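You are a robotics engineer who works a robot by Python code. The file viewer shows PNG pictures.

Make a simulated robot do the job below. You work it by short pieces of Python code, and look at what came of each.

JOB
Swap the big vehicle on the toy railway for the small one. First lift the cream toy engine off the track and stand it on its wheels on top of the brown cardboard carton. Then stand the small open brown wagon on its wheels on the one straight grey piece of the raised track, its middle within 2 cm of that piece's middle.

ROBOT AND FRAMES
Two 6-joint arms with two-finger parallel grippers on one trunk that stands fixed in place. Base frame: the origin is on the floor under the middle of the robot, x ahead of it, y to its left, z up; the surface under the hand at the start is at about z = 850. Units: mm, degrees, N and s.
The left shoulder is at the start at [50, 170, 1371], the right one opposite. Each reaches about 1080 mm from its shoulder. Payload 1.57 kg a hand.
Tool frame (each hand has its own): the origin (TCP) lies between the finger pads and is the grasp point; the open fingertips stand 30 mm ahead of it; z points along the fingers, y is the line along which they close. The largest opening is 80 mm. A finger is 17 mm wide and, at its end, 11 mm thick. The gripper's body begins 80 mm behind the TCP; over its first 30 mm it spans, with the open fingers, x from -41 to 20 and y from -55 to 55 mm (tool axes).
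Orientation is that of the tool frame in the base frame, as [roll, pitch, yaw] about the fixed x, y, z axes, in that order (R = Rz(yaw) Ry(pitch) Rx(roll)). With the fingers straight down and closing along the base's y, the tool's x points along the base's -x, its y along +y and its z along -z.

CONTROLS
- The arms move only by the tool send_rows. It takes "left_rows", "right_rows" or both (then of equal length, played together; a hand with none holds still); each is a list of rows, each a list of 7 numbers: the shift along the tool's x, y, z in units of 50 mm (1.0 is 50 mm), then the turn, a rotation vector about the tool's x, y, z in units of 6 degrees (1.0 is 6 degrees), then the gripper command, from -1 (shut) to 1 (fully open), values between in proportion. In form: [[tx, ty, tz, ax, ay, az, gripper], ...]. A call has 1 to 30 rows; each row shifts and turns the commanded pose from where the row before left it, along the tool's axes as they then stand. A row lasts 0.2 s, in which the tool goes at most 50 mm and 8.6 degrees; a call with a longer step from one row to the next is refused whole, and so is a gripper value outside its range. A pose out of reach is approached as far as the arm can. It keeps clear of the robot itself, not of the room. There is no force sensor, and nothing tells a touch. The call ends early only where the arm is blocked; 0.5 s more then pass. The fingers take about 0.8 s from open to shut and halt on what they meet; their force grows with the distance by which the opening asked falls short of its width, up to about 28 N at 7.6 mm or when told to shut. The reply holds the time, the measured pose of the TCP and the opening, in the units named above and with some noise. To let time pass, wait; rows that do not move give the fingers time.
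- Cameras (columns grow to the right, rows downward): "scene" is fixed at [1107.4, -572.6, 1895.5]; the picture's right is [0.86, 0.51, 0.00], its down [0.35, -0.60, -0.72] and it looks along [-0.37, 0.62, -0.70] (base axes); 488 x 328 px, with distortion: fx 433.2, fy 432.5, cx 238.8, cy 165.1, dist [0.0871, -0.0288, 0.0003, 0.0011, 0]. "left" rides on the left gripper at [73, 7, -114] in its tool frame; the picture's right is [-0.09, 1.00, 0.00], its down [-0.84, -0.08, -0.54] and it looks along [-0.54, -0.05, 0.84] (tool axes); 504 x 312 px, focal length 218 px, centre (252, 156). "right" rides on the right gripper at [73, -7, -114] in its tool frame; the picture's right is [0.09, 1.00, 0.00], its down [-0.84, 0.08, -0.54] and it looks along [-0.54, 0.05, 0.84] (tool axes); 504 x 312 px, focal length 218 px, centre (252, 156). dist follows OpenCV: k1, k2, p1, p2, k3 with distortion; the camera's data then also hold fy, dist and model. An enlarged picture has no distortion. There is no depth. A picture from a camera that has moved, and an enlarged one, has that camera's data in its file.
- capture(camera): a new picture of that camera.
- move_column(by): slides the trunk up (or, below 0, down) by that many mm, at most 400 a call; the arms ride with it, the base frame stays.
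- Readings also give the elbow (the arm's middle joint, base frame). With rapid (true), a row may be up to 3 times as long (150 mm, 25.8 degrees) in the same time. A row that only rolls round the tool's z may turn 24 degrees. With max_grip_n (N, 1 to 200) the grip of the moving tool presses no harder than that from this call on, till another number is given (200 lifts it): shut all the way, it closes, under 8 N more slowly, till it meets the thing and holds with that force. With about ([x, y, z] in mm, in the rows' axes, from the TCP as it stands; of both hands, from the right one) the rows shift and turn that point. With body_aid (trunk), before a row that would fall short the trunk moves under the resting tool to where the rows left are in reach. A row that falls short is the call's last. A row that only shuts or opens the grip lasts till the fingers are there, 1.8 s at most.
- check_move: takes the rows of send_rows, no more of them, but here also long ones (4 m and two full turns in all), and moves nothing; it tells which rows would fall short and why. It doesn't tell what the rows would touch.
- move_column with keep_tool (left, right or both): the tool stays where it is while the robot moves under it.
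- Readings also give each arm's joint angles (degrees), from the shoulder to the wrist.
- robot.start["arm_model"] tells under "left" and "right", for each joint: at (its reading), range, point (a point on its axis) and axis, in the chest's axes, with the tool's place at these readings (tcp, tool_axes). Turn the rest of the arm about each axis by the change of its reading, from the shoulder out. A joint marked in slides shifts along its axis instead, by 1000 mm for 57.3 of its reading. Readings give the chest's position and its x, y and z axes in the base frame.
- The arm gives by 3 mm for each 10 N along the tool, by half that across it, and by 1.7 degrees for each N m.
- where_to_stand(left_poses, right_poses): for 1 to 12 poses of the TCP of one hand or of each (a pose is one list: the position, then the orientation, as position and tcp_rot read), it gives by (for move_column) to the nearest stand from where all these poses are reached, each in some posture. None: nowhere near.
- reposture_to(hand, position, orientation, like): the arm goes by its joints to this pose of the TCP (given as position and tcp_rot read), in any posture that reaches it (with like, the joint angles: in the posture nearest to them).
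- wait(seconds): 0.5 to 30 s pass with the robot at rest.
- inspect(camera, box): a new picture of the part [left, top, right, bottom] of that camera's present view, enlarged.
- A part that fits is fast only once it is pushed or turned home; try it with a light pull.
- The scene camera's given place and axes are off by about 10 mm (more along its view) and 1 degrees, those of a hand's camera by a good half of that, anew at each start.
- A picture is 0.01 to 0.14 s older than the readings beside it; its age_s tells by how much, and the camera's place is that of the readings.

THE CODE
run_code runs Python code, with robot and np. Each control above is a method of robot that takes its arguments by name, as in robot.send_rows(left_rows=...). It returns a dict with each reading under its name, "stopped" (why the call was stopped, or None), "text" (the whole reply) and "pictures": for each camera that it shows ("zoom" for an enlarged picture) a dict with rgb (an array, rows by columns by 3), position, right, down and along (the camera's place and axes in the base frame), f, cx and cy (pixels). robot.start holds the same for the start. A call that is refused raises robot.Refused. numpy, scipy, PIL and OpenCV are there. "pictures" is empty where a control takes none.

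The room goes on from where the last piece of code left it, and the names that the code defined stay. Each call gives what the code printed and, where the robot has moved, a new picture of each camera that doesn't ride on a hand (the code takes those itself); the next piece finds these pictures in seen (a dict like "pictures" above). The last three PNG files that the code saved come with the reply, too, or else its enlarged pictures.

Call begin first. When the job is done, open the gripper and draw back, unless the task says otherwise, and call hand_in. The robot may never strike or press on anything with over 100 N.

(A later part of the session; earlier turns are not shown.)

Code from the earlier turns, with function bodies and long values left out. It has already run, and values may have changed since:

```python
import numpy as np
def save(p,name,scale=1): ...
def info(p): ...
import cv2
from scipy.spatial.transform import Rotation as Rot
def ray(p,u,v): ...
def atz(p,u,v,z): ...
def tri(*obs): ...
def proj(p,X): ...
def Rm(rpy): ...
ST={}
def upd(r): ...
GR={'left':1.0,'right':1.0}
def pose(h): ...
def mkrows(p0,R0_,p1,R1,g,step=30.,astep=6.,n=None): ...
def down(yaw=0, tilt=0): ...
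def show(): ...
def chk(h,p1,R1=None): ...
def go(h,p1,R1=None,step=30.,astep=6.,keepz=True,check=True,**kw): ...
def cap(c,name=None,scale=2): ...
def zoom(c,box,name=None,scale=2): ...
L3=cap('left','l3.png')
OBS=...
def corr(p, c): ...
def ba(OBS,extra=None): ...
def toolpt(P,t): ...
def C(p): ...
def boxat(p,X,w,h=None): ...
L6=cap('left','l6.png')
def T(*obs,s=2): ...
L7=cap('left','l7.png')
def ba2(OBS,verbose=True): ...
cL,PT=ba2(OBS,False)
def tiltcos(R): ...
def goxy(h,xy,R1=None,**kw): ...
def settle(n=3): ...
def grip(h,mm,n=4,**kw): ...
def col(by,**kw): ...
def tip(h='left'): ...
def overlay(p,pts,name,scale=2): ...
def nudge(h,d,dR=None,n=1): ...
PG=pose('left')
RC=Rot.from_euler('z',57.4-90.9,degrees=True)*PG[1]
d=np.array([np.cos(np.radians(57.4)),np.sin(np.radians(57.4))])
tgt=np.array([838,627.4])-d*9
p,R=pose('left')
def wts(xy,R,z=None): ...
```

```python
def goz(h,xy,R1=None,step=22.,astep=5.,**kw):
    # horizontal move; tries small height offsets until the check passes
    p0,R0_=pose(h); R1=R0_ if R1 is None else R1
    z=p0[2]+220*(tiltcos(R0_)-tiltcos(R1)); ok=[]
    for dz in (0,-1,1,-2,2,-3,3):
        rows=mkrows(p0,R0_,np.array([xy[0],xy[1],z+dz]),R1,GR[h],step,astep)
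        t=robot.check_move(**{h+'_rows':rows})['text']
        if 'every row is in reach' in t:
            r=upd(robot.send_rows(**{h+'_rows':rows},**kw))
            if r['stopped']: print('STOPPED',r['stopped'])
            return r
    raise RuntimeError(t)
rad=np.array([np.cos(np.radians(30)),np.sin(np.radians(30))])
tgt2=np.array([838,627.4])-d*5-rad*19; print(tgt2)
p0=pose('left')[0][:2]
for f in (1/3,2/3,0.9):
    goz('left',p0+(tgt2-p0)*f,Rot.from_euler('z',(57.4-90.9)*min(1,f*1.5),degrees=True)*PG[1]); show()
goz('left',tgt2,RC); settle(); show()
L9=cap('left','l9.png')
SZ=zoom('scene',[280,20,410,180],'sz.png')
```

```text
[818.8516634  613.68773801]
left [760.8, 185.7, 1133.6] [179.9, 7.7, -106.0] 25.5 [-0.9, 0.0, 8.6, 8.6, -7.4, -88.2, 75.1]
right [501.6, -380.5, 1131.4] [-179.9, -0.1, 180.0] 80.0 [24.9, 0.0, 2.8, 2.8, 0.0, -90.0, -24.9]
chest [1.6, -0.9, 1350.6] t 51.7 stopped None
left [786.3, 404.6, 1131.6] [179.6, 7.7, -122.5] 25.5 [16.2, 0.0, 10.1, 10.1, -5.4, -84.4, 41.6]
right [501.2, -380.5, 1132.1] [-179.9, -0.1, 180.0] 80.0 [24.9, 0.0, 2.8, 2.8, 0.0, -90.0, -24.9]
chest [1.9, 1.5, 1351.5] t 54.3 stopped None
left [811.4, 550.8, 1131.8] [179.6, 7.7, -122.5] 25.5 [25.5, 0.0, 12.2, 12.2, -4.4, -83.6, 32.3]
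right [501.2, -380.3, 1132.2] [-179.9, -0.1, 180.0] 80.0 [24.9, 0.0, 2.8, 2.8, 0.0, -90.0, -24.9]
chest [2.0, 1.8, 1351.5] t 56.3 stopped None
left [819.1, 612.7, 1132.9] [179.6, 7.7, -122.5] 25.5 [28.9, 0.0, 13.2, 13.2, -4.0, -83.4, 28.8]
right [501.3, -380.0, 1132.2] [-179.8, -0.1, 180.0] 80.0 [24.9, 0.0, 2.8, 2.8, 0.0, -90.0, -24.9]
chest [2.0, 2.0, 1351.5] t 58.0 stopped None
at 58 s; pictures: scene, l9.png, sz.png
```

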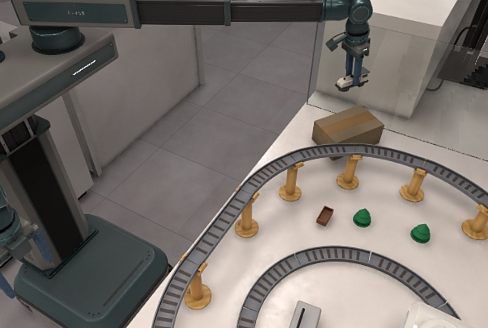

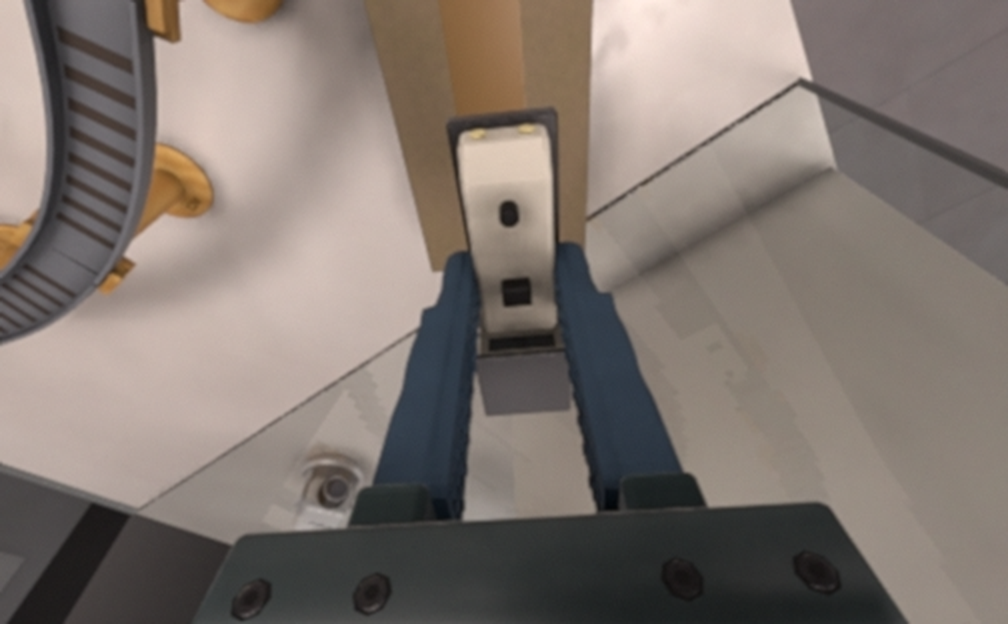

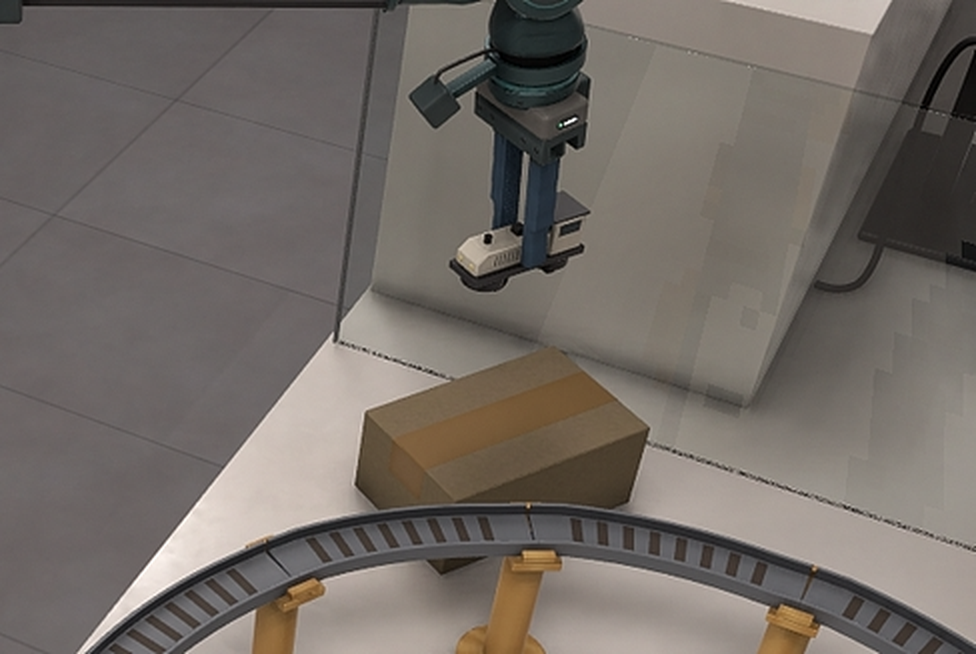

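```python
col(-110); settle(); show()
L10=cap('left'); overlay(L10,[PT[k] for k in ['nr','nl','fl','fr']],'l10.png')
SZc=zoom('scene',[305,85,395,160],'sz.png'); info(SZc)
```

```text
left [820.3, 612.2, 1023.0] [179.8, 7.6, -122.6] 25.5 [29.0, 0.0, 13.2, 13.2, -3.8, -83.3, 28.7]
right [502.3, -378.1, 1022.1] [-179.8, -0.1, 180.0] 80.0 [24.9, 0.0, 2.8, 2.8, 0.0, -90.0, -24.9]
chest [2.9, 1.2, 1242.6] t 60.3 stopped None
{'position': [1107.4, -572.6, 1895.5], 'right': [0.8605, 0.5094, 0.0], 'down': [0.3542, -0.5983, -0.7187], 'along': [-0.3661, 0.6185, -0.6953], 'f': 1897.7, 'cx': -238.5, 'cy': 349.5, 'age_s': 0.059}
at 60 s; pictures: scene, l10.png, sz.png
```

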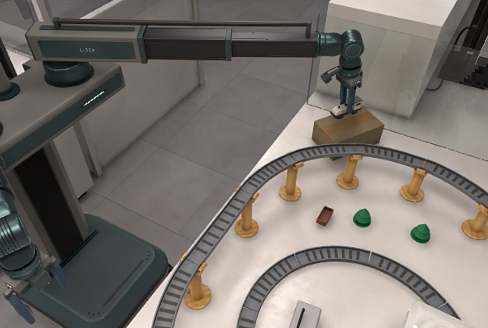

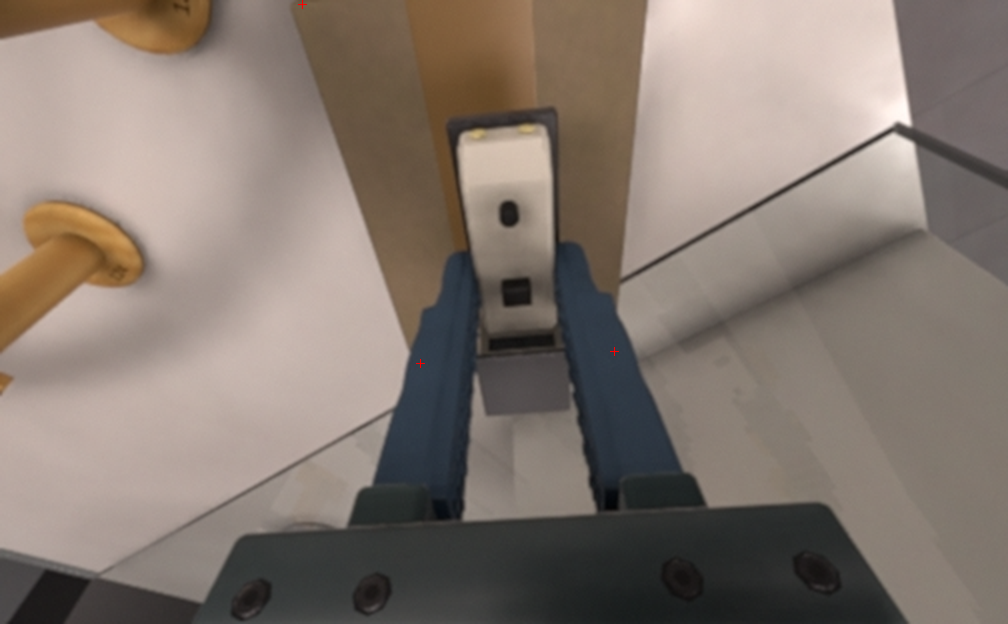

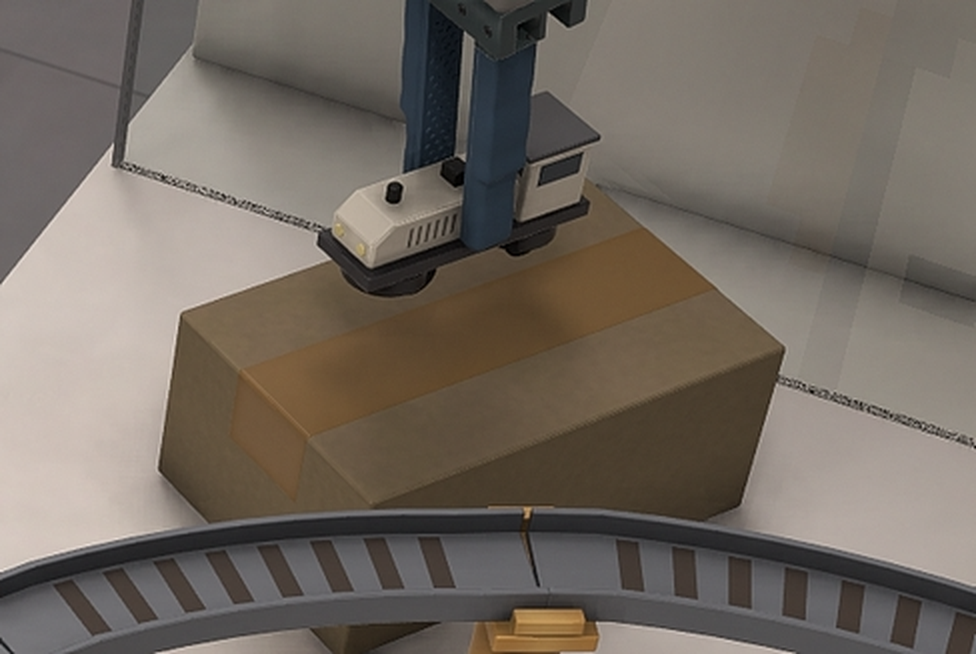

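```python
E={'L7':(L7,[(446,210),(469,395)],[(607,204),(594,390)]),'L9':(L9,[(364,0),(433,270)],[(594,0),(585,240)]),'L10':(L10,[(293,5),(408,345)],[(648,0),(619,300)])}
nrm=np.array([-d[1],d[0]])
for z in (915,920,925,930,935):
    out=[]
    for k,(P,l,r_) in E.items():
        a=[atz(C(P),u/2,v/2,z)[:2]@nrm for u,v in l]; b=[atz(C(P),u/2,v/2,z)[:2]@nrm for u,v in r_]
        out.append((k,round(np.mean(b)-np.mean(a),1),round((np.mean(a)+np.mean(b))/2,1)))
    print(z,out)
print(pose('left')[0][:2]@nrm)
```

```text
915 [('L7', np.float64(132.6), np.float64(-367.6)), ('L9', np.float64(135.6), np.float64(-369.8)), ('L10', np.float64(139.4), np.float64(-370.0))]
920 [('L7', np.float64(130.6), np.float64(-367.8)), ('L9', np.float64(133.4), np.float64(-369.7)), ('L10', np.float64(136.1), np.float64(-369.7))]
925 [('L7', np.float64(128.7), np.float64(-368.0)), ('L9', np.float64(131.3), np.float64(-369.5)), ('L10', np.float64(132.8), np.float64(-369.5))]
930 [('L7', np.float64(126.8), np.float64(-368.1)), ('L9', np.float64(129.2), np.float64(-369.3)), ('L10', np.float64(129.4), np.float64(-369.2))]
935 [('L7', np.float64(124.9), np.float64(-368.3)), ('L9', np.float64(127.1), np.float64(-369.1)), ('L10', np.float64(126.1), np.float64(-368.9))]
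-361.22822668376153
at 60 s; pictures: none, as the robot has not moved
```

```python
def held(X,P0=PG):
    p,R=pose('left'); return p+R.apply(P0[1].inv().apply(X-P0[0]))
off=[]
for k,uv in {'chim':(394,187),'roof++':(600,137),'roof-+':(546,92),'chassF-':(318,236)}.items():
    e=np.array(uv)-2*proj(SZc,held(PT[k])); off.append(e); print(k,np.round(e,1))
off=np.mean(off,axis=0)
for k,uv in {'nr':(181,313),'fl':(785,349),'nl':(370,507)}.items():
    u,v=(np.array(uv)-off)/2
    print(k,PT[k].round(1),[atz(SZc,u,v,z)[:2].round(1) for z in (920,925,930,935)])
```

```text
chim [  4.8 -69.7]
roof++ [  5.  -72.4]
roof-+ [  3.4 -71.8]
chassF- [  4.1 -64.1]
nr [730.3 579.3 922.1] [array([727.5, 588.3]), array([729.5, 582.3]), array([731.4, 576.4]), array([733.4, 570.4])]
fl [946.6 678.3 923.6] [array([944.7, 690.5]), array([945.5, 684. ]), array([946.3, 677.5]), array([947.2, 671.1])]
nl [839.6 509.9 925.9] [array([836.7, 517.3]), array([838.1, 511.7]), array([839.5, 506.1]), array([840.9, 500.5])]
at 60 s; pictures: none, as the robot has not moved
```

```python
def gray(p): return cv2.cvtColor(np.asarray(p['rgb']).astype(np.uint8),cv2.COLOR_RGB2GRAY).astype(np.float32)
def track(p0,p1,box,m=30):
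    l,t,r_,b=box; a=gray(p0)[t:b,l:r_]; g=gray(p1); L=max(0,l-m);Tt=max(0,t-m)
    s=cv2.matchTemplate(g[Tt:b+m,L:r_+m],a,cv2.TM_CCOEFF_NORMED); _,mx,_,(x,y)=cv2.minMaxLoc(s)
    def sub(a,b,c): return 0.5*(a-c)/(a-2*b+c)
    fx=sub(s[y,x-1],s[y,x],s[y,x+1]) if 0<x<s.shape[1]-1 else 0; fy=sub(s[y-1,x],s[y,x],s[y+1,x]) if 0<y<s.shape[0]-1 else 0
    return np.round([x+fx+L-l,y+fy+Tt-t,mx],2)
col(-29); settle(); show()
BX=[312,92,384,140]
Q0=zoom('scene',BX,'q0.png'); H0=zoom('left',[200,40,320,150]); info(Q0)
```

```text
left [819.1, 612.7, 992.9] [179.8, 7.6, -122.6] 25.5 [29.0, 0.0, 13.2, 13.2, -3.8, -83.3, 28.8]
right [501.8, -378.5, 993.6] [-179.8, -0.1, 180.0] 80.0 [24.8, 0.0, 2.8, 2.8, 0.0, -90.0, -24.8]
chest [0.5, 0.6, 1212.6] t 61.8 stopped None
{'position': [1107.4, -572.6, 1895.5], 'right': [0.8605, 0.5094, 0.0], 'down': [0.3542, -0.5983, -0.7187], 'along': [-0.3661, 0.6185, -0.6953], 'f': 2961.1, 'cx': -496.0, 'cy': 497.7, 'age_s': 0.087}
at 62 s; pictures: scene, q0.png
```

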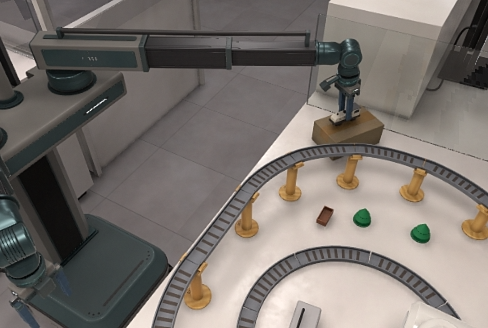

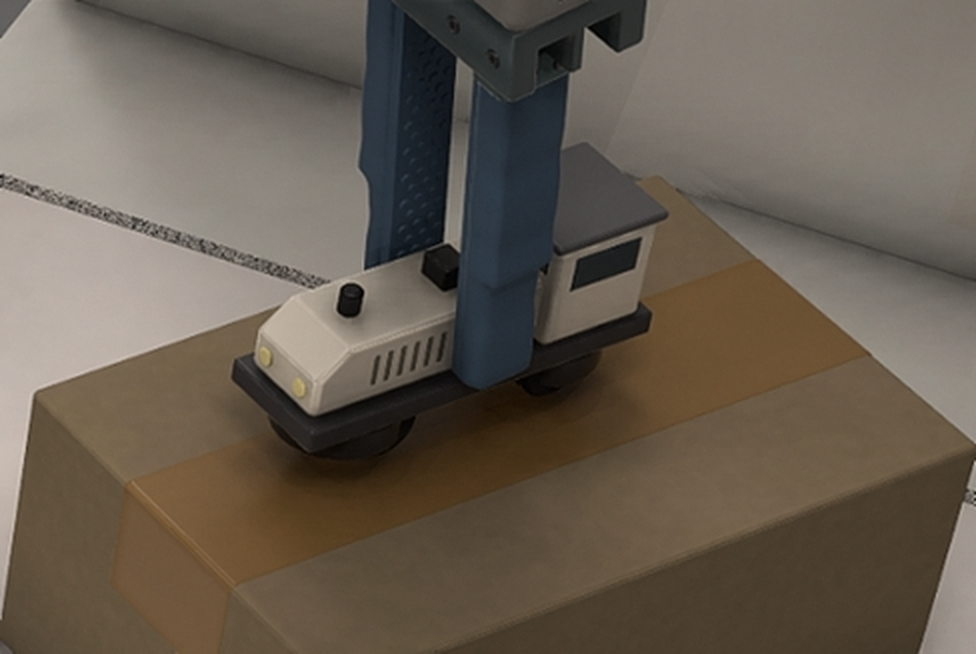

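```python
prev=0
for i in range(5):
    col(-2); settle()
    Q=zoom('scene',BX); H=zoom('left',[200,40,320,150])
    a=track(Q0,Q,(130,140,225,210)); b=track(Q0,Q,(278,105,325,165)); g=track(Q0,Q,(205,5,300,50),m=20); c_=track(Q0,Q,(10,185,130,300))
    print(i,ST['left_position'],ST['left_tcp_rot'],ST['chest position'][2],'front',a,'cab',b,'carton',c_,'inhand',track(H0,H,(220,60,300,220)))
    if i>0 and a[1]-prev<1.0: break
    prev=a[1]
save(Q,'q1.png',2)
```

```text
0 [818.8, 613.6, 991.4] [179.8, 7.6, -122.6] 1210.6 front [-1.62  2.27  0.99] cab [-1.57  2.36  0.98] carton [-0.09  0.09  0.98] inhand [-0.01  0.    1.  ]
1 [818.5, 613.1, 989.5] [179.8, 7.6, -122.6] 1208.7 front [-2.03  6.1   0.99] cab [-2.21  6.01  0.99] carton [-0.13  0.1   0.96] inhand [-0.01  0.03  1.  ]
2 [817.9, 613.3, 988.4] [179.8, 7.6, -122.6] 1205.8 front [-2.49  9.25  0.97] cab [-2.61  9.42  0.97] carton [-0.17  0.12  0.93] inhand [-0.01  0.03  1.  ]
3 [818.9, 612.6, 985.4] [179.8, 7.6, -122.6] 1204.2 front [-3.61 12.67  0.97] cab [-4.38 12.67  0.98] carton [-0.24  0.42  0.89] inhand [-0.02  0.06  1.  ]
4 [817.9, 611.4, 984.1] [179.9, 7.7, -122.5] 1202.7 front [-4.96 13.86  0.98] cab [-5.6  14.12  0.98] carton [-0.87  2.04  0.87] inhand [-0.11  0.2   1.  ]
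at 68 s; pictures: scene, q1.png
```

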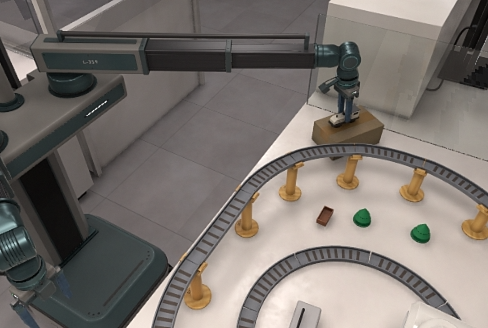

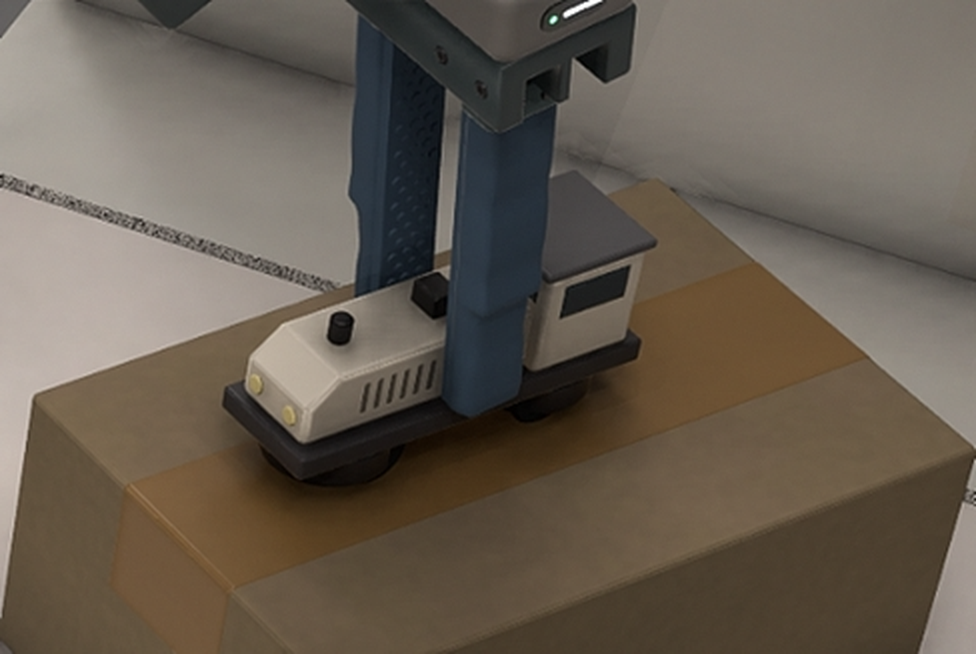

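```python
def open_slow(h,a,b,n):
    rows=[[0,0,0,0,0,0,float(w/40-1)] for w in np.linspace(a,b,n)]
    GR[h]=rows[-1][-1]; upd(robot.send_rows(**{h+'_rows':rows+[rows[-1]]*2}))
open_slow('left',24,56,8); settle(); show()
Q2=zoom('scene',BX,'q2.png'); print(track(Q,Q2,(125,150,215,225)),track(Q0,Q2,(10,230,130,320)))
H2=zoom('left',[150,40,370,220],'h2.png')
```

```text
left [819.0, 612.9, 983.6] [179.8, 7.7, -122.5] 56.3 [29.0, 0.0, 13.2, 13.2, -3.9, -83.2, 28.7]
right [501.6, -379.2, 983.3] [-179.8, -0.1, 180.0] 80.0 [24.9, 0.0, 2.8, 2.8, 0.0, -90.0, -24.9]
chest [2.4, 0.5, 1203.1] t 71.5 stopped None
[ 1.43 -1.87  0.99] [-0.11 -0.03  0.95]
at 71 s; pictures: scene, q2.png, h2.png
```

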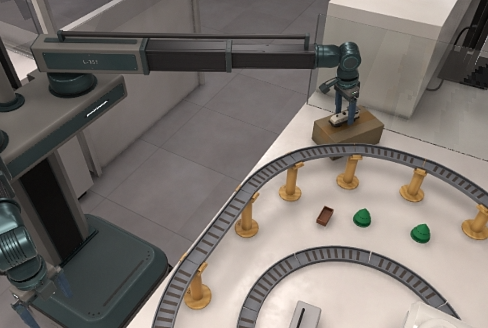

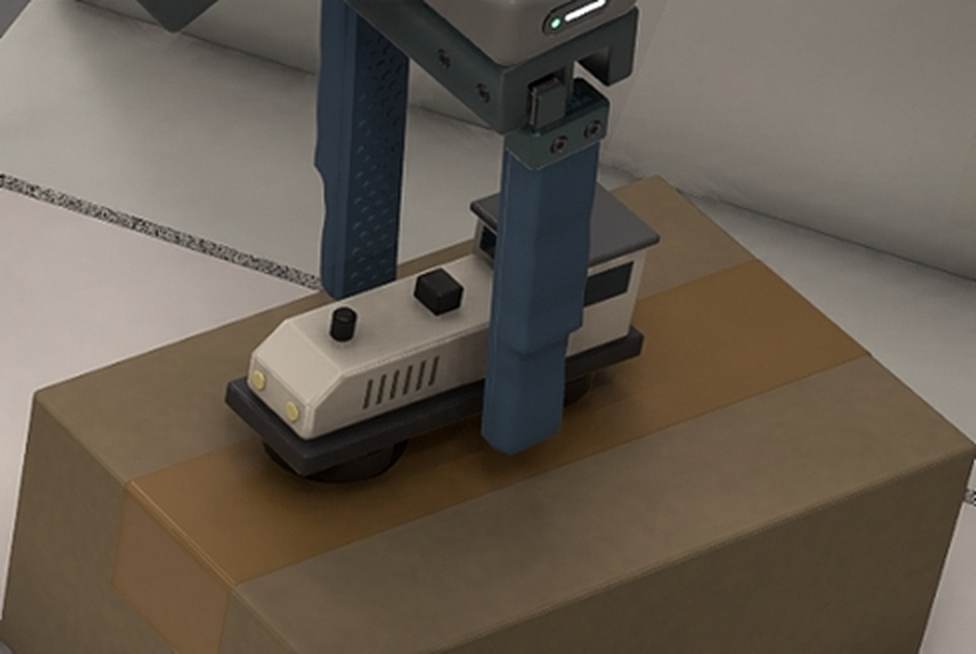

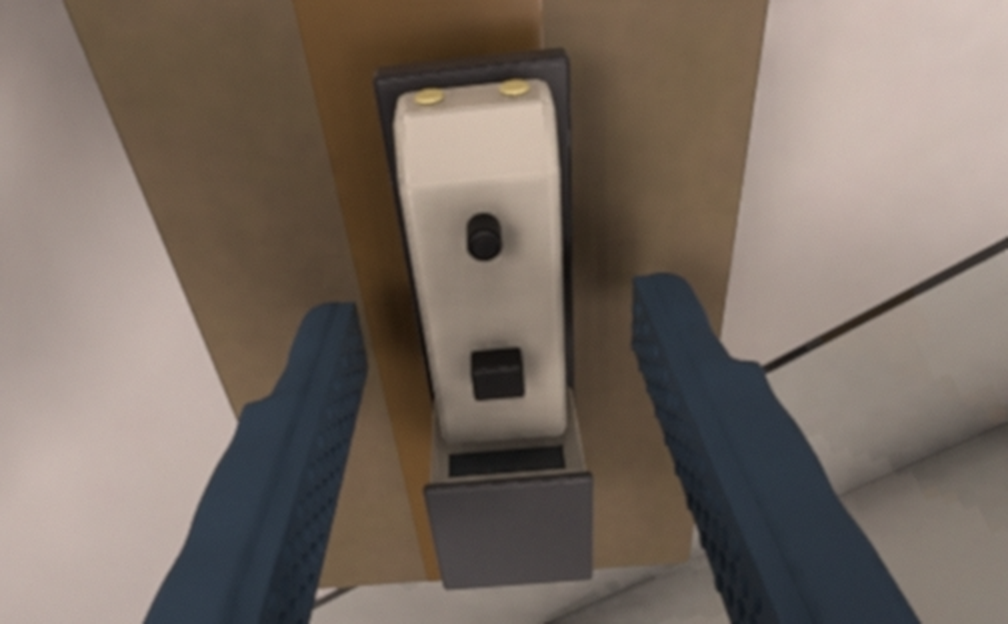

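```python
col(30); col(90); settle(); show()
Q3=zoom('scene',BX,'q3.png'); print(track(Q2,Q3,(125,150,215,225)))
goz('left',[830,430],down(30)); goz('left',[860,260],down(0)); settle(); show()
L11=cap('left','l11.png')
W3=zoom('left',boxat(L11,[912,260,865],100),'w3.png'); info(W3)
```

```text
left [818.5, 612.1, 1103.9] [179.8, 7.7, -122.5] 56.3 [29.0, 0.0, 13.2, 13.2, -3.8, -83.2, 28.7]
right [501.6, -379.0, 1102.7] [-179.8, -0.1, 180.0] 80.0 [24.9, 0.0, 2.8, 2.8, -0.1, -90.0, -24.9]
chest [1.7, 1.0, 1323.5] t 74.6 stopped None
[ 0.02 -0.05  0.98]
left [860.1, 257.4, 1102.5] [180.0, -0.3, -179.6] 56.3 [6.2, 0.0, 11.9, 11.9, -0.1, -90.3, -5.9]
right [502.2, -380.1, 1102.9] [-179.9, -0.1, 180.0] 80.0 [24.9, 0.0, 2.7, 2.7, 0.0, -90.0, -24.9]
chest [2.5, 0.3, 1322.8] t 79.6 stopped None
{'position': [788.5, 262.3, 1216.4], 'right': [0.0868, 0.9963, 0.0], 'down': [0.8402, -0.0732, 0.5372], 'along': [0.5353, -0.0466, -0.8434], 'f': 1097.7, 'cx': 216.7, 'cy': 420.6, 'age_s': 0.035}
at 80 s; pictures: scene, q3.png, l11.png, w3.png
```

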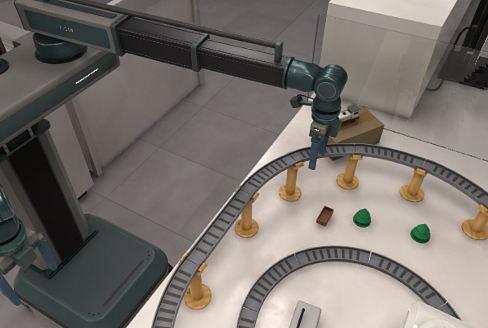

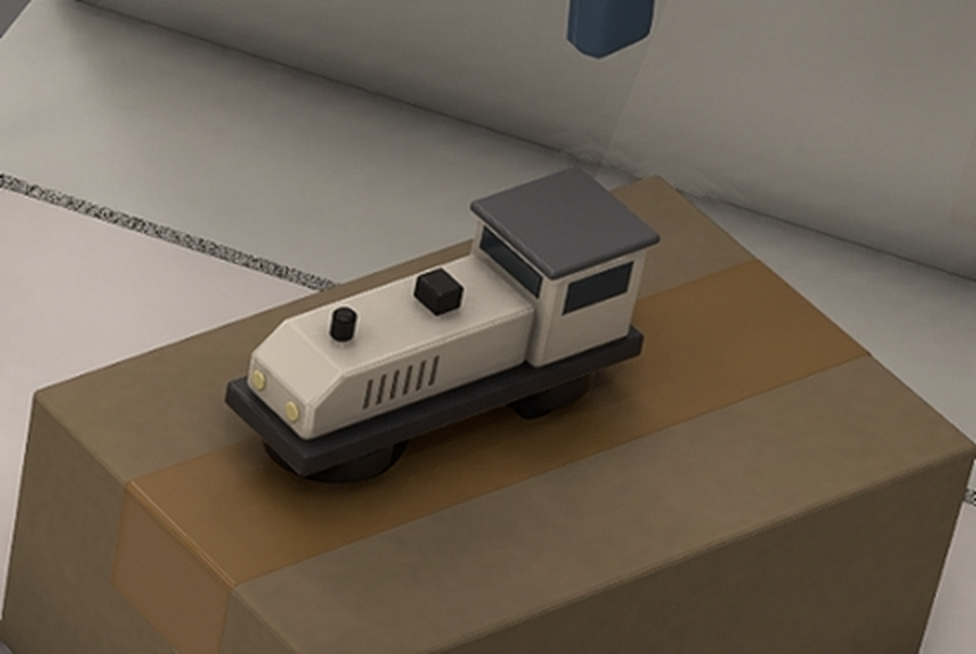

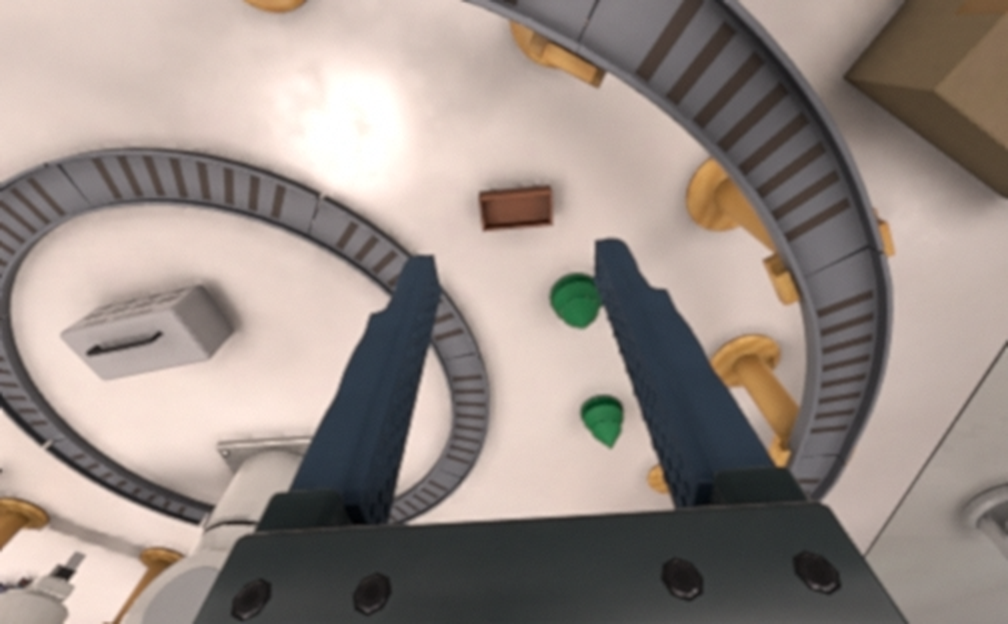

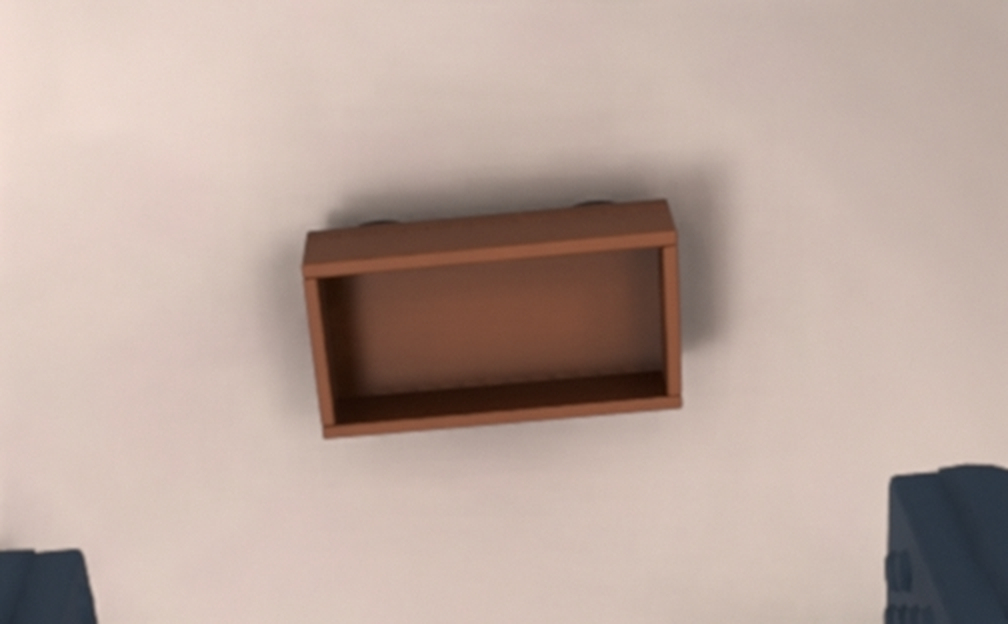

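```python
OBS['wag--']+=[(W3,303,266)];OBS['wag-+']+=[(W3,677,232)];OBS['wag++']+=[(W3,682,407)];OBS['wag+-']+=[(W3,324,438)];OBS['wagb--']+=[(W3,308,232)]
for k in ['wag--','wag-+','wag++','wag+-','wagb--']: print(k,T(*OBS[k]))
inner=[atz(C(L11),u/2,v/2,1017)[:2] for u,v in [(465,0),(575,50),(660,108),(735,180),(785,255),(805,330),(805,420)]]
inner+=[atz(C(L6),u/2,v/2,1017)[:2] for u,v in [(800,20),(782,108),(757,200),(715,285)]]
for q in inner: print(q.round(0),np.linalg.norm(q-[911,258]).round(0))
print('tree',atz(C(L11),576/2,298/2,855), atz(C(L11),576/2,273/2,855))
goz('left',[895,215],down(90)); settle(); show()
```

```text
wag-- (array([897. , 227.9, 869.8]), [1.2, 0.3, 1.0])
wag-+ (array([896.8, 287.6, 869.5]), [1.4, 0.4, 1.1])
wag++ (array([926. , 287.8, 869.6]), [1.7, 0.6, 1.2])
wag+- (array([926.2, 228.2, 869.9]), [1.7, 0.7, 1.1])
wagb-- (array([896.7, 228.1, 852.7]), [1.7, 0.7, 1.1])
[777. 245.] 134.0
[797. 285.] 118.0
[820. 320.] 110.0
[853. 357.] 115.0
[893. 389.] 132.0
[941. 412.] 157.0
[1013.  431.] 201.0
[754.  68.] 246.0
[753. 106.] 219.0
[755. 154.] 188.0
[769. 208.] 150.0
tree [1007.84230585  307.99504503  855.        ] [980.81069233 307.98699097 855.        ]
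left [893.6, 216.7, 1102.6] [179.9, 0.2, -90.1] 56.3 [3.1, 0.0, 12.7, 12.7, -0.2, -90.0, 86.8]
right [502.3, -380.1, 1102.8] [-179.9, -0.1, 180.0] 80.0 [24.9, 0.0, 2.7, 2.7, 0.0, -90.0, -24.9]
chest [2.6, 0.2, 1322.8] t 84.3 stopped None
at 84 s; pictures: scene
```

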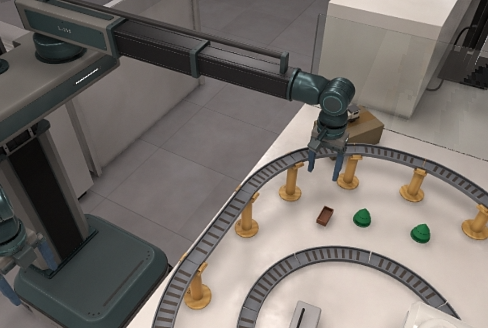

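```python
goz('left',[910,256],down(90.2)); settle(); show()
col(-80); settle(); show()
L12=cap('left','l12.png')
W4=zoom('left',boxat(L12,[912,258,865],110),'w4.png'); info(W4)
SZ=zoom('scene',[240,90,420,250],'sz.png')
```

```text
left [911.4, 256.6, 1102.7] [-179.9, -0.1, -89.9] 56.3 [5.8, 0.0, 13.3, 13.3, 0.2, -89.8, 84.1]
right [502.3, -380.0, 1102.8] [-179.9, -0.1, 180.0] 80.0 [24.9, 0.0, 2.7, 2.7, 0.0, -90.0, -24.9]
chest [2.6, 0.3, 1322.8] t 85.8 stopped None
left [912.5, 255.7, 1022.8] [-179.9, -0.1, -90.0] 56.3 [5.8, 0.0, 13.3, 13.3, 0.2, -89.8, 84.1]
right [500.7, -379.4, 1023.1] [-179.9, -0.1, 180.0] 80.0 [24.9, 0.0, 2.7, 2.7, 0.0, -90.0, -24.9]
chest [2.0, -0.7, 1242.9] t 87.7 stopped None
{'position': [903.9, 184.6, 1136.5], 'right': [-0.9957, 0.0929, -0.0017], 'down': [0.0773, 0.8387, 0.539], 'along': [0.0516, 0.5365, -0.8423], 'f': 997.9, 'cx': 242.8, 'cy': 472.1, 'age_s': 0.014}
at 88 s; pictures: scene, l12.png, w4.png, sz.png
```

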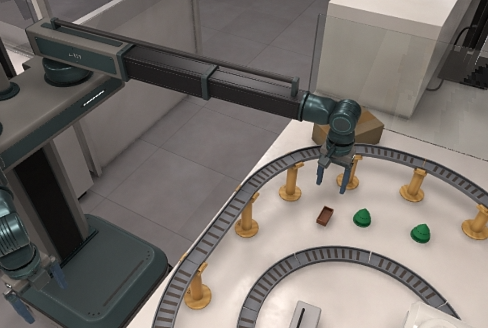

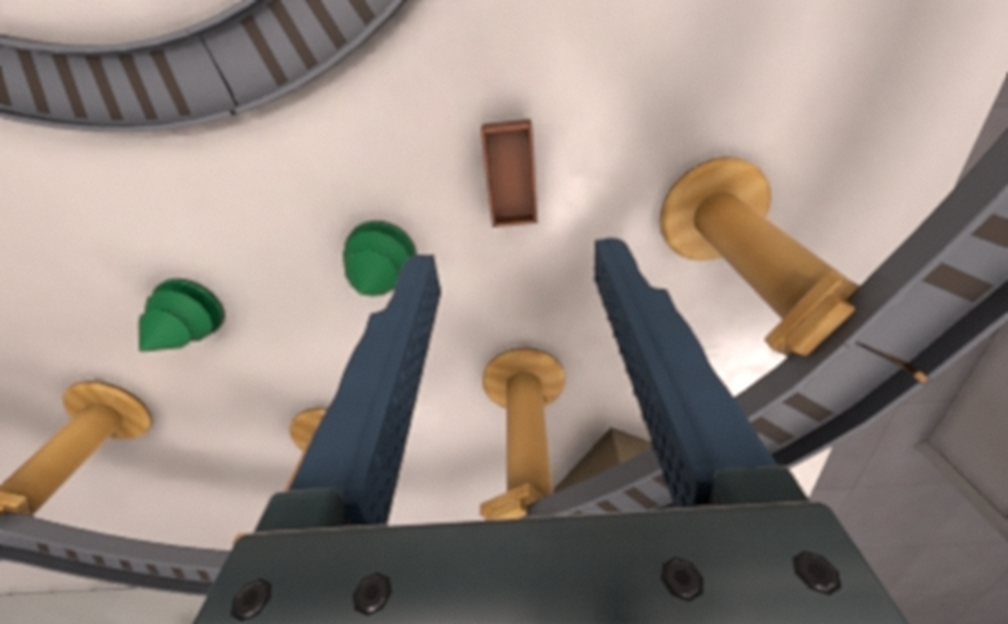

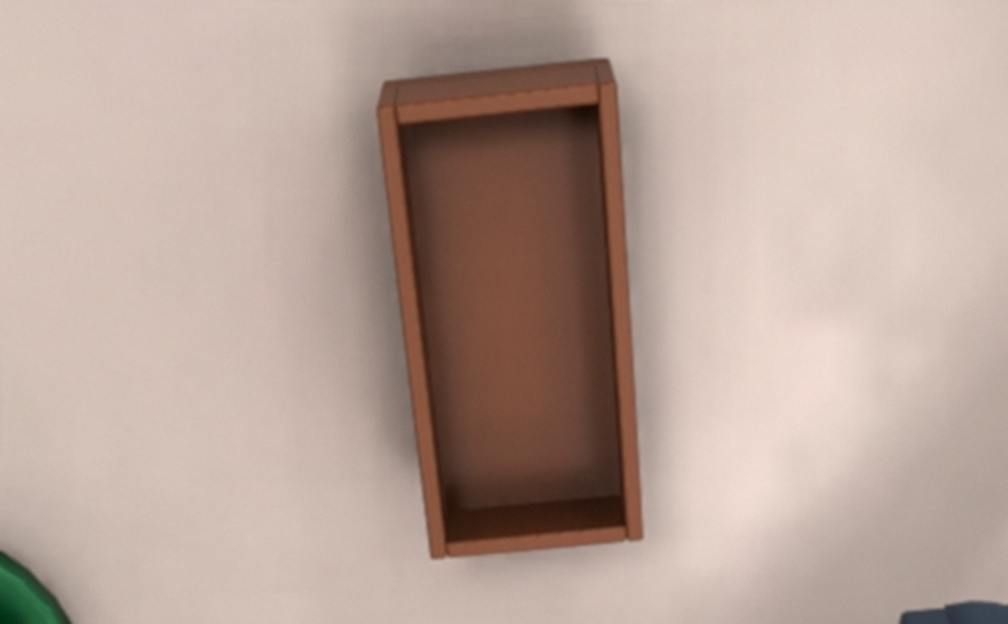

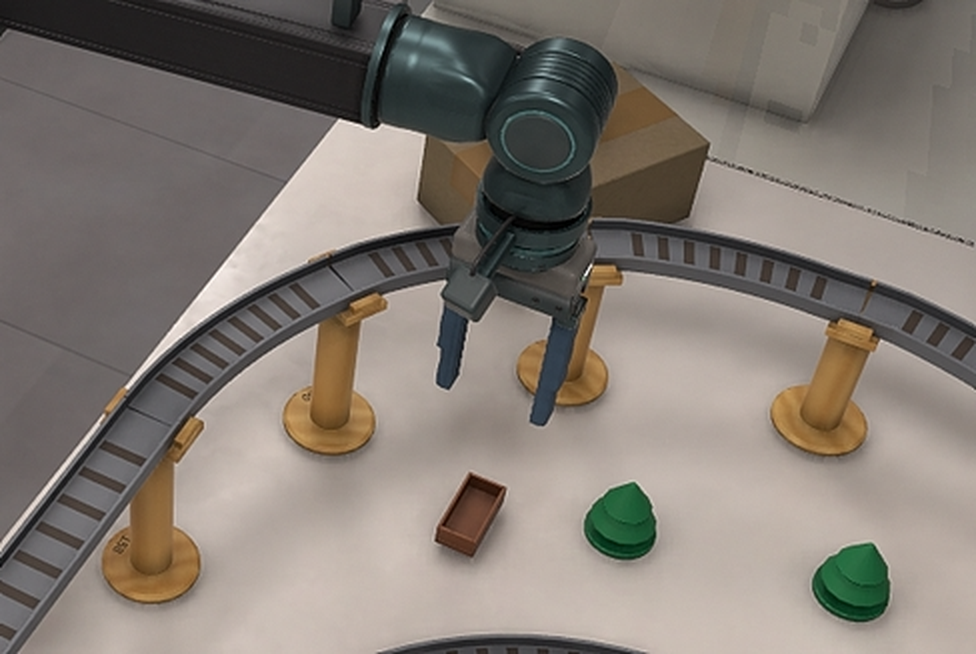

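```python
OBS['wag--']+=[(W4,616,82)];OBS['wag-+']+=[(W4,643,539)];OBS['wag++']+=[(W4,431,559)];OBS['wag+-']+=[(W4,377,108)];OBS['wagb--']+=[(W4,609,58)];OBS['wagb+-']+=[(W4,385,83)]
for k in ['wag--','wag-+','wag++','wag+-','wagb--','wagb+-']: print(k,T(*OBS[k]))
col(-80); settle(); show()
L13=cap('left','l13.png')
W5=zoom('left',boxat(L13,[912,258,865],150),'w5.png'); info(W5)
SZ=zoom('scene',[240,90,420,250],'sz.png')
```

```text
wag-- (array([896.9, 228.4, 869.7]), [1.0, 0.4, 1.4, 1.3])
wag-+ (array([896.6, 288. , 869.8]), [1.3, 0.7, 1.3, 1.3])
wag++ (array([926.1, 288.3, 869.6]), [1.6, 0.7, 1.5, 1.2])
wag+- (array([926.3, 228.8, 869.5]), [1.6, 0.7, 1.6, 1.2])
wagb-- (array([896.7, 228.6, 852.5]), [1.5, 0.7, 1.5, 1.0])
wagb+- (array([926.7, 230.6, 848.1]), [0.5, 0.7, 0.4])
left [911.7, 257.3, 941.5] [-179.9, -0.1, -90.0] 56.3 [5.8, 0.0, 13.3, 13.3, 0.2, -89.8, 84.1]
right [501.5, -378.5, 942.3] [-179.9, -0.1, 180.0] 80.0 [24.9, 0.0, 2.7, 2.7, 0.0, -90.0, -24.9]
chest [1.5, -0.8, 1163.4] t 89.9 stopped None
{'position': [904.8, 183.6, 1057.2], 'right': [-0.9957, 0.0933, -0.0032], 'down': [0.0768, 0.8388, 0.539], 'along': [0.053, 0.5364, -0.8423], 'f': 731.8, 'cx': 238.6, 'cy': 307.2, 'age_s': 0.046}
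at 90 s; pictures: scene, l13.png, w5.png, sz.png
```

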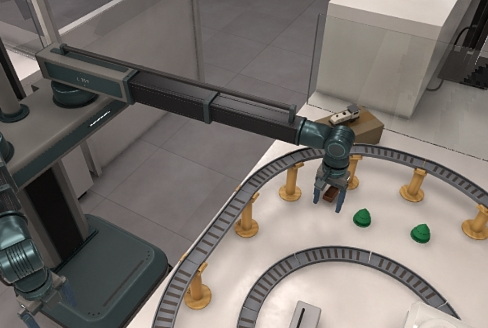

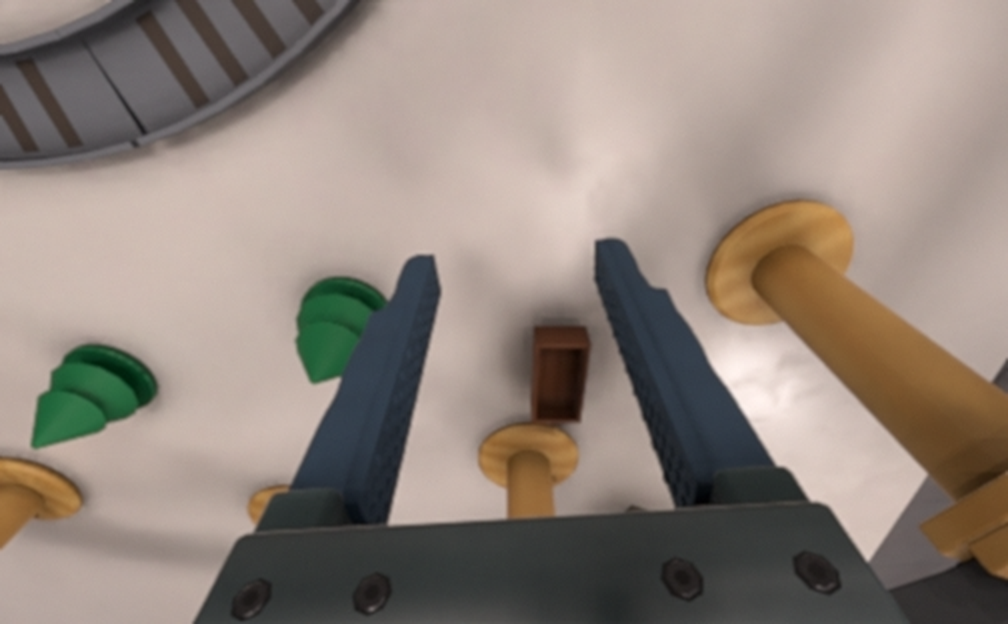

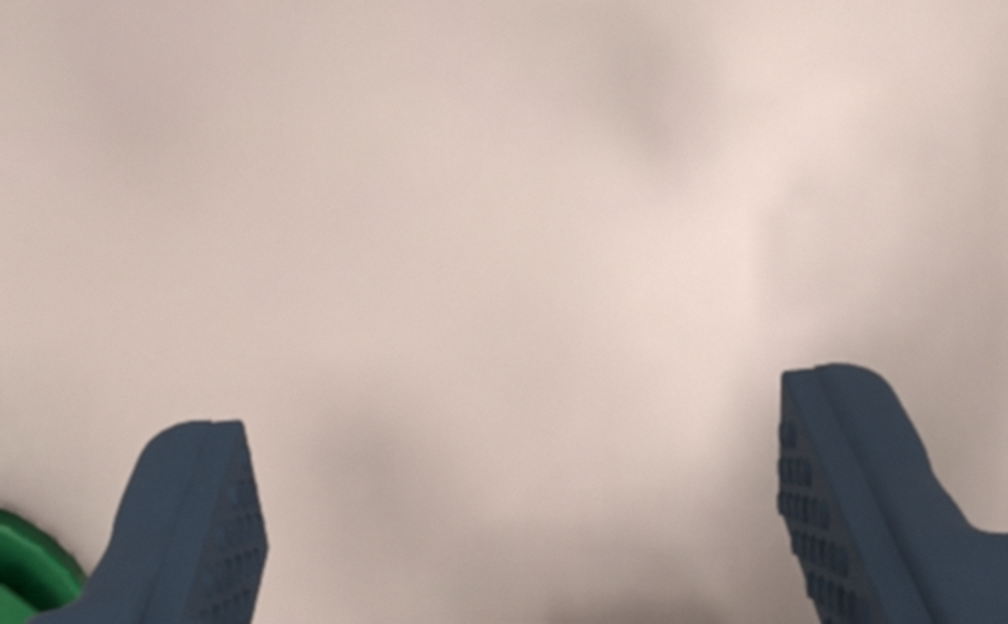

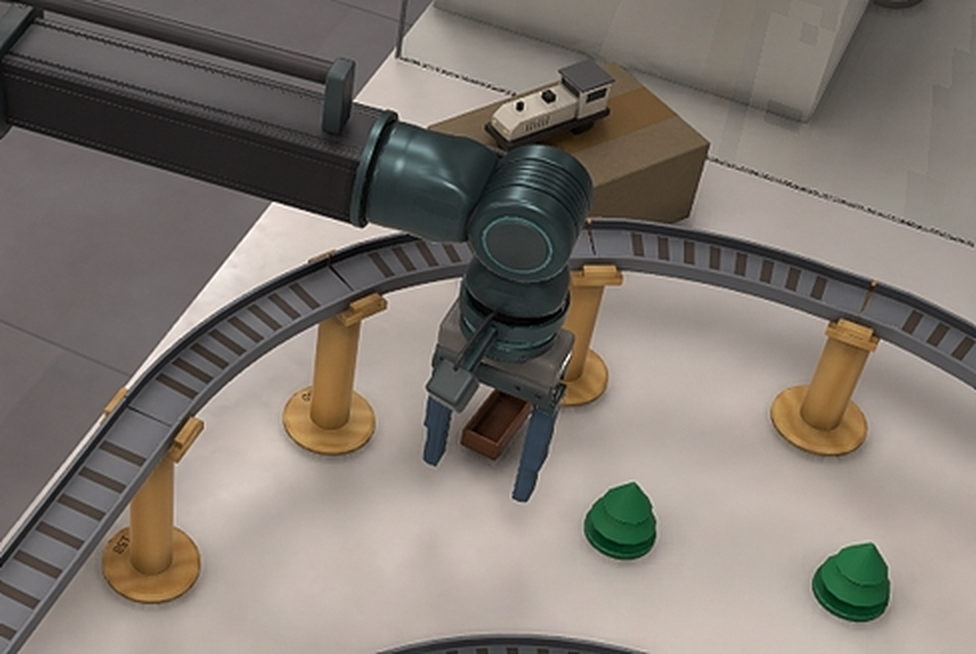

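```python
W6=zoom('left',[220,140,340,230],'w6.png'); info(W6)
upd(robot.wait(seconds=2)); 
W7=zoom('left',[220,140,340,230],'w7.png')
print(track(W6,W7,(190,60,310,270)))
SZ=zoom('scene',[290,160,390,240],'sz.png')
```

```text
{'position': [904.8, 183.6, 1057.2], 'right': [-0.9957, 0.0933, -0.0032], 'down': [0.0768, 0.8388, 0.539], 'along': [0.053, 0.5364, -0.8423], 'f': 755.0, 'cx': 154.9, 'cy': 55.5, 'age_s': 0.046}
[ 0.04 -0.02  1.  ]
at 92 s; pictures: scene, w6.png, w7.png, sz.png
```

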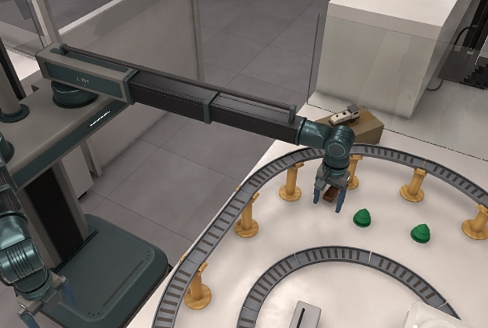

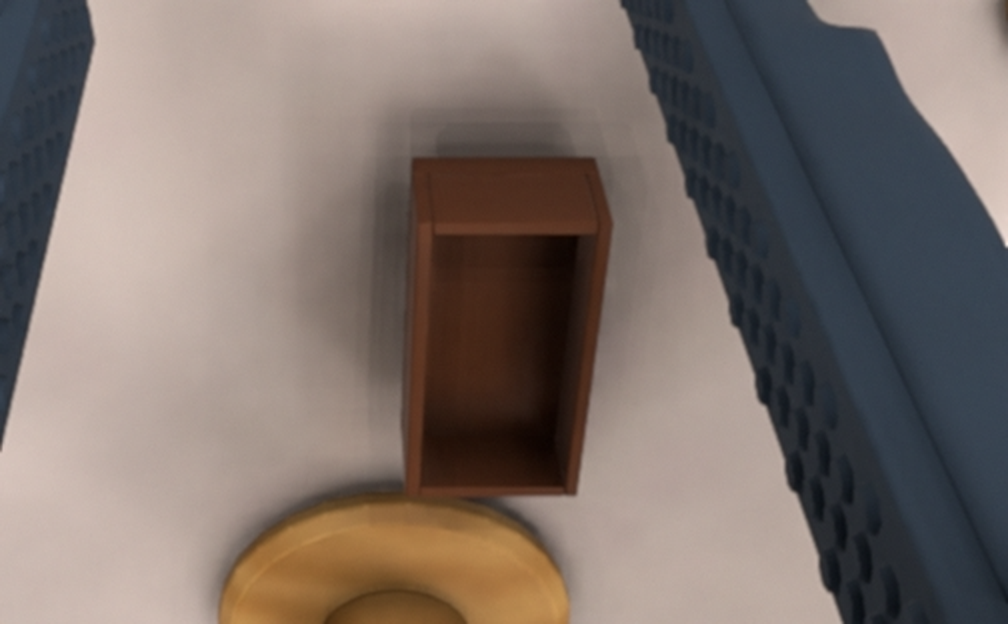

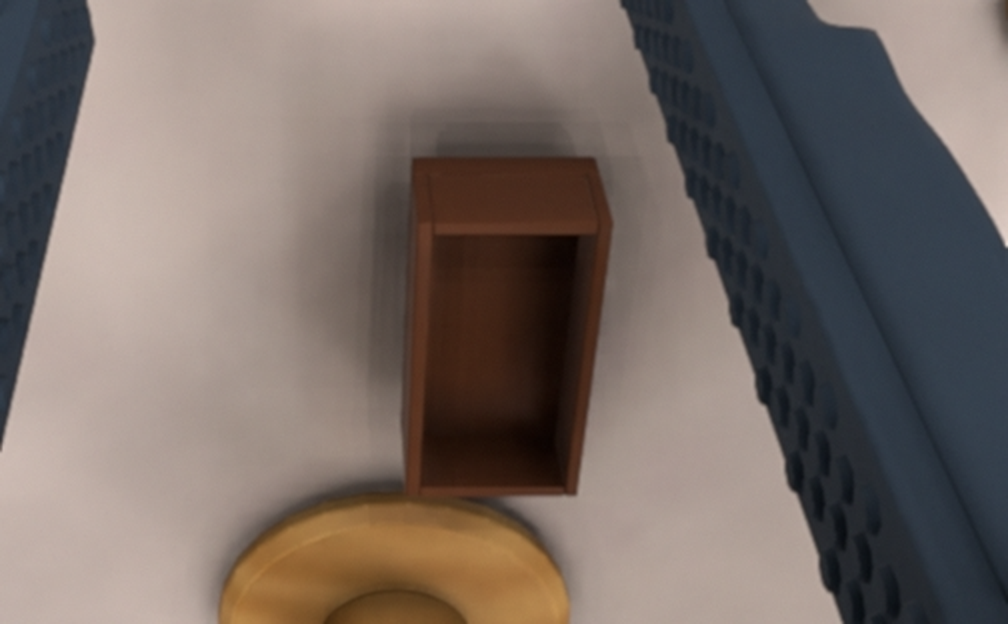

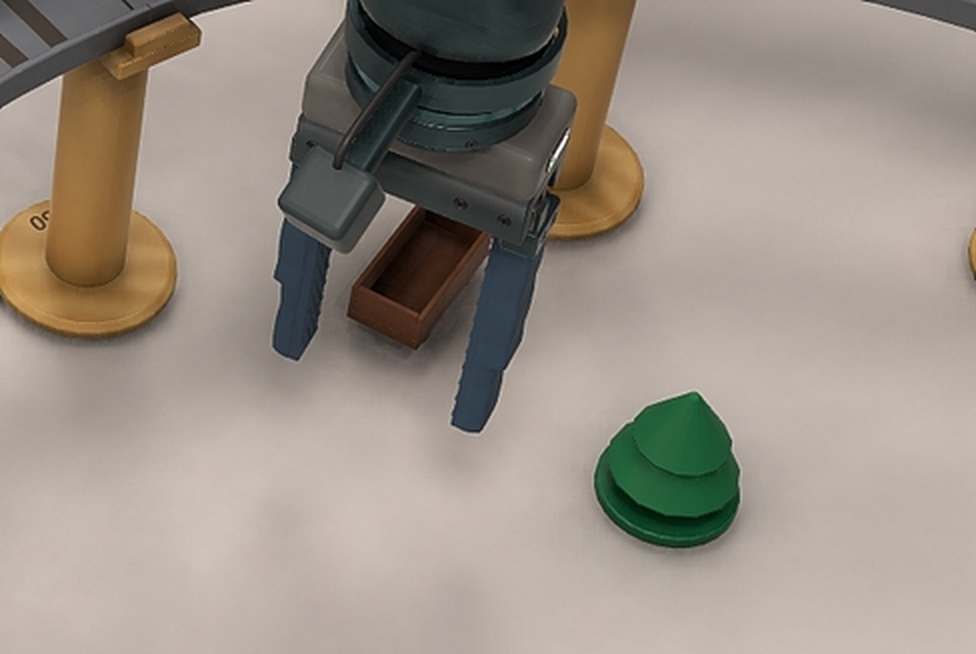

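```python
cs={'--':(612,224),'-+':(577,496),'++':(406,495),'+-':(416,224)}
WN={k:atz(C(W7),u/2,v/2,869.7) for k,(u,v) in cs.items()}
for k in WN: print(k,WN[k].round(1))
wc=np.mean(list(WN.values()),axis=0); ax=(WN['-+']+WN['++']-WN['--']-WN['+-'])/2; wyaw=np.degrees(np.arctan2(ax[1],ax[0]))
print(wc,np.linalg.norm(ax),np.linalg.norm(WN['--']-WN['+-']),wyaw,np.linalg.norm(wc[:2]-[50,170]))
print('pier A base',T((L13,782,262),(L12,716,208)),'pier B base',T((L13,529,456),(L12,524,378),(L6,512,385)))
print('joint A',T((L12,857,343),(L11,583,40)), 'joint B',T((L11,808,277),(L7,251,219)))
print('clip A',T((L12,768,340),(L11,600,87)),T((L12,803,356),(L13,1000,575)))
print('tree',T((L13,314,382),(L11,581,328),(L3,847,344)))
```

```text
-- [876.4 327.3 869.7]
-+ [881.7 386.2 869.7]
++ [911.4 383.3 869.7]
+- [906.3 324.5 869.7]
[893.97007389 355.34079306 869.7       ] 59.12902041497155 30.034540726573482 84.94423512105874 864.0814169934849
pier A base (array([777.9, 295.4, 854.3]), [0.2, 0.2]) pier B base (array([915.5, 429.1, 857.3]), [0.1, 0.7, 0.7])
joint A (array([ 793.3,  288.8, 1011.3]), [0.7, 0.7]) joint B (array([925.8, 426.2, 987.5]), [0.9, 0.9])
clip A (array([812.5, 299.3, 993.1]), [0.8, 0.8]) (array([ 803.9,  300. , 1002.8]), [0.4, 0.4])
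tree (array([1004.4,  305.4,  908.5]), [1.9, 1.1, 2.7])
at 92 s; pictures: none, as the robot has not moved
```

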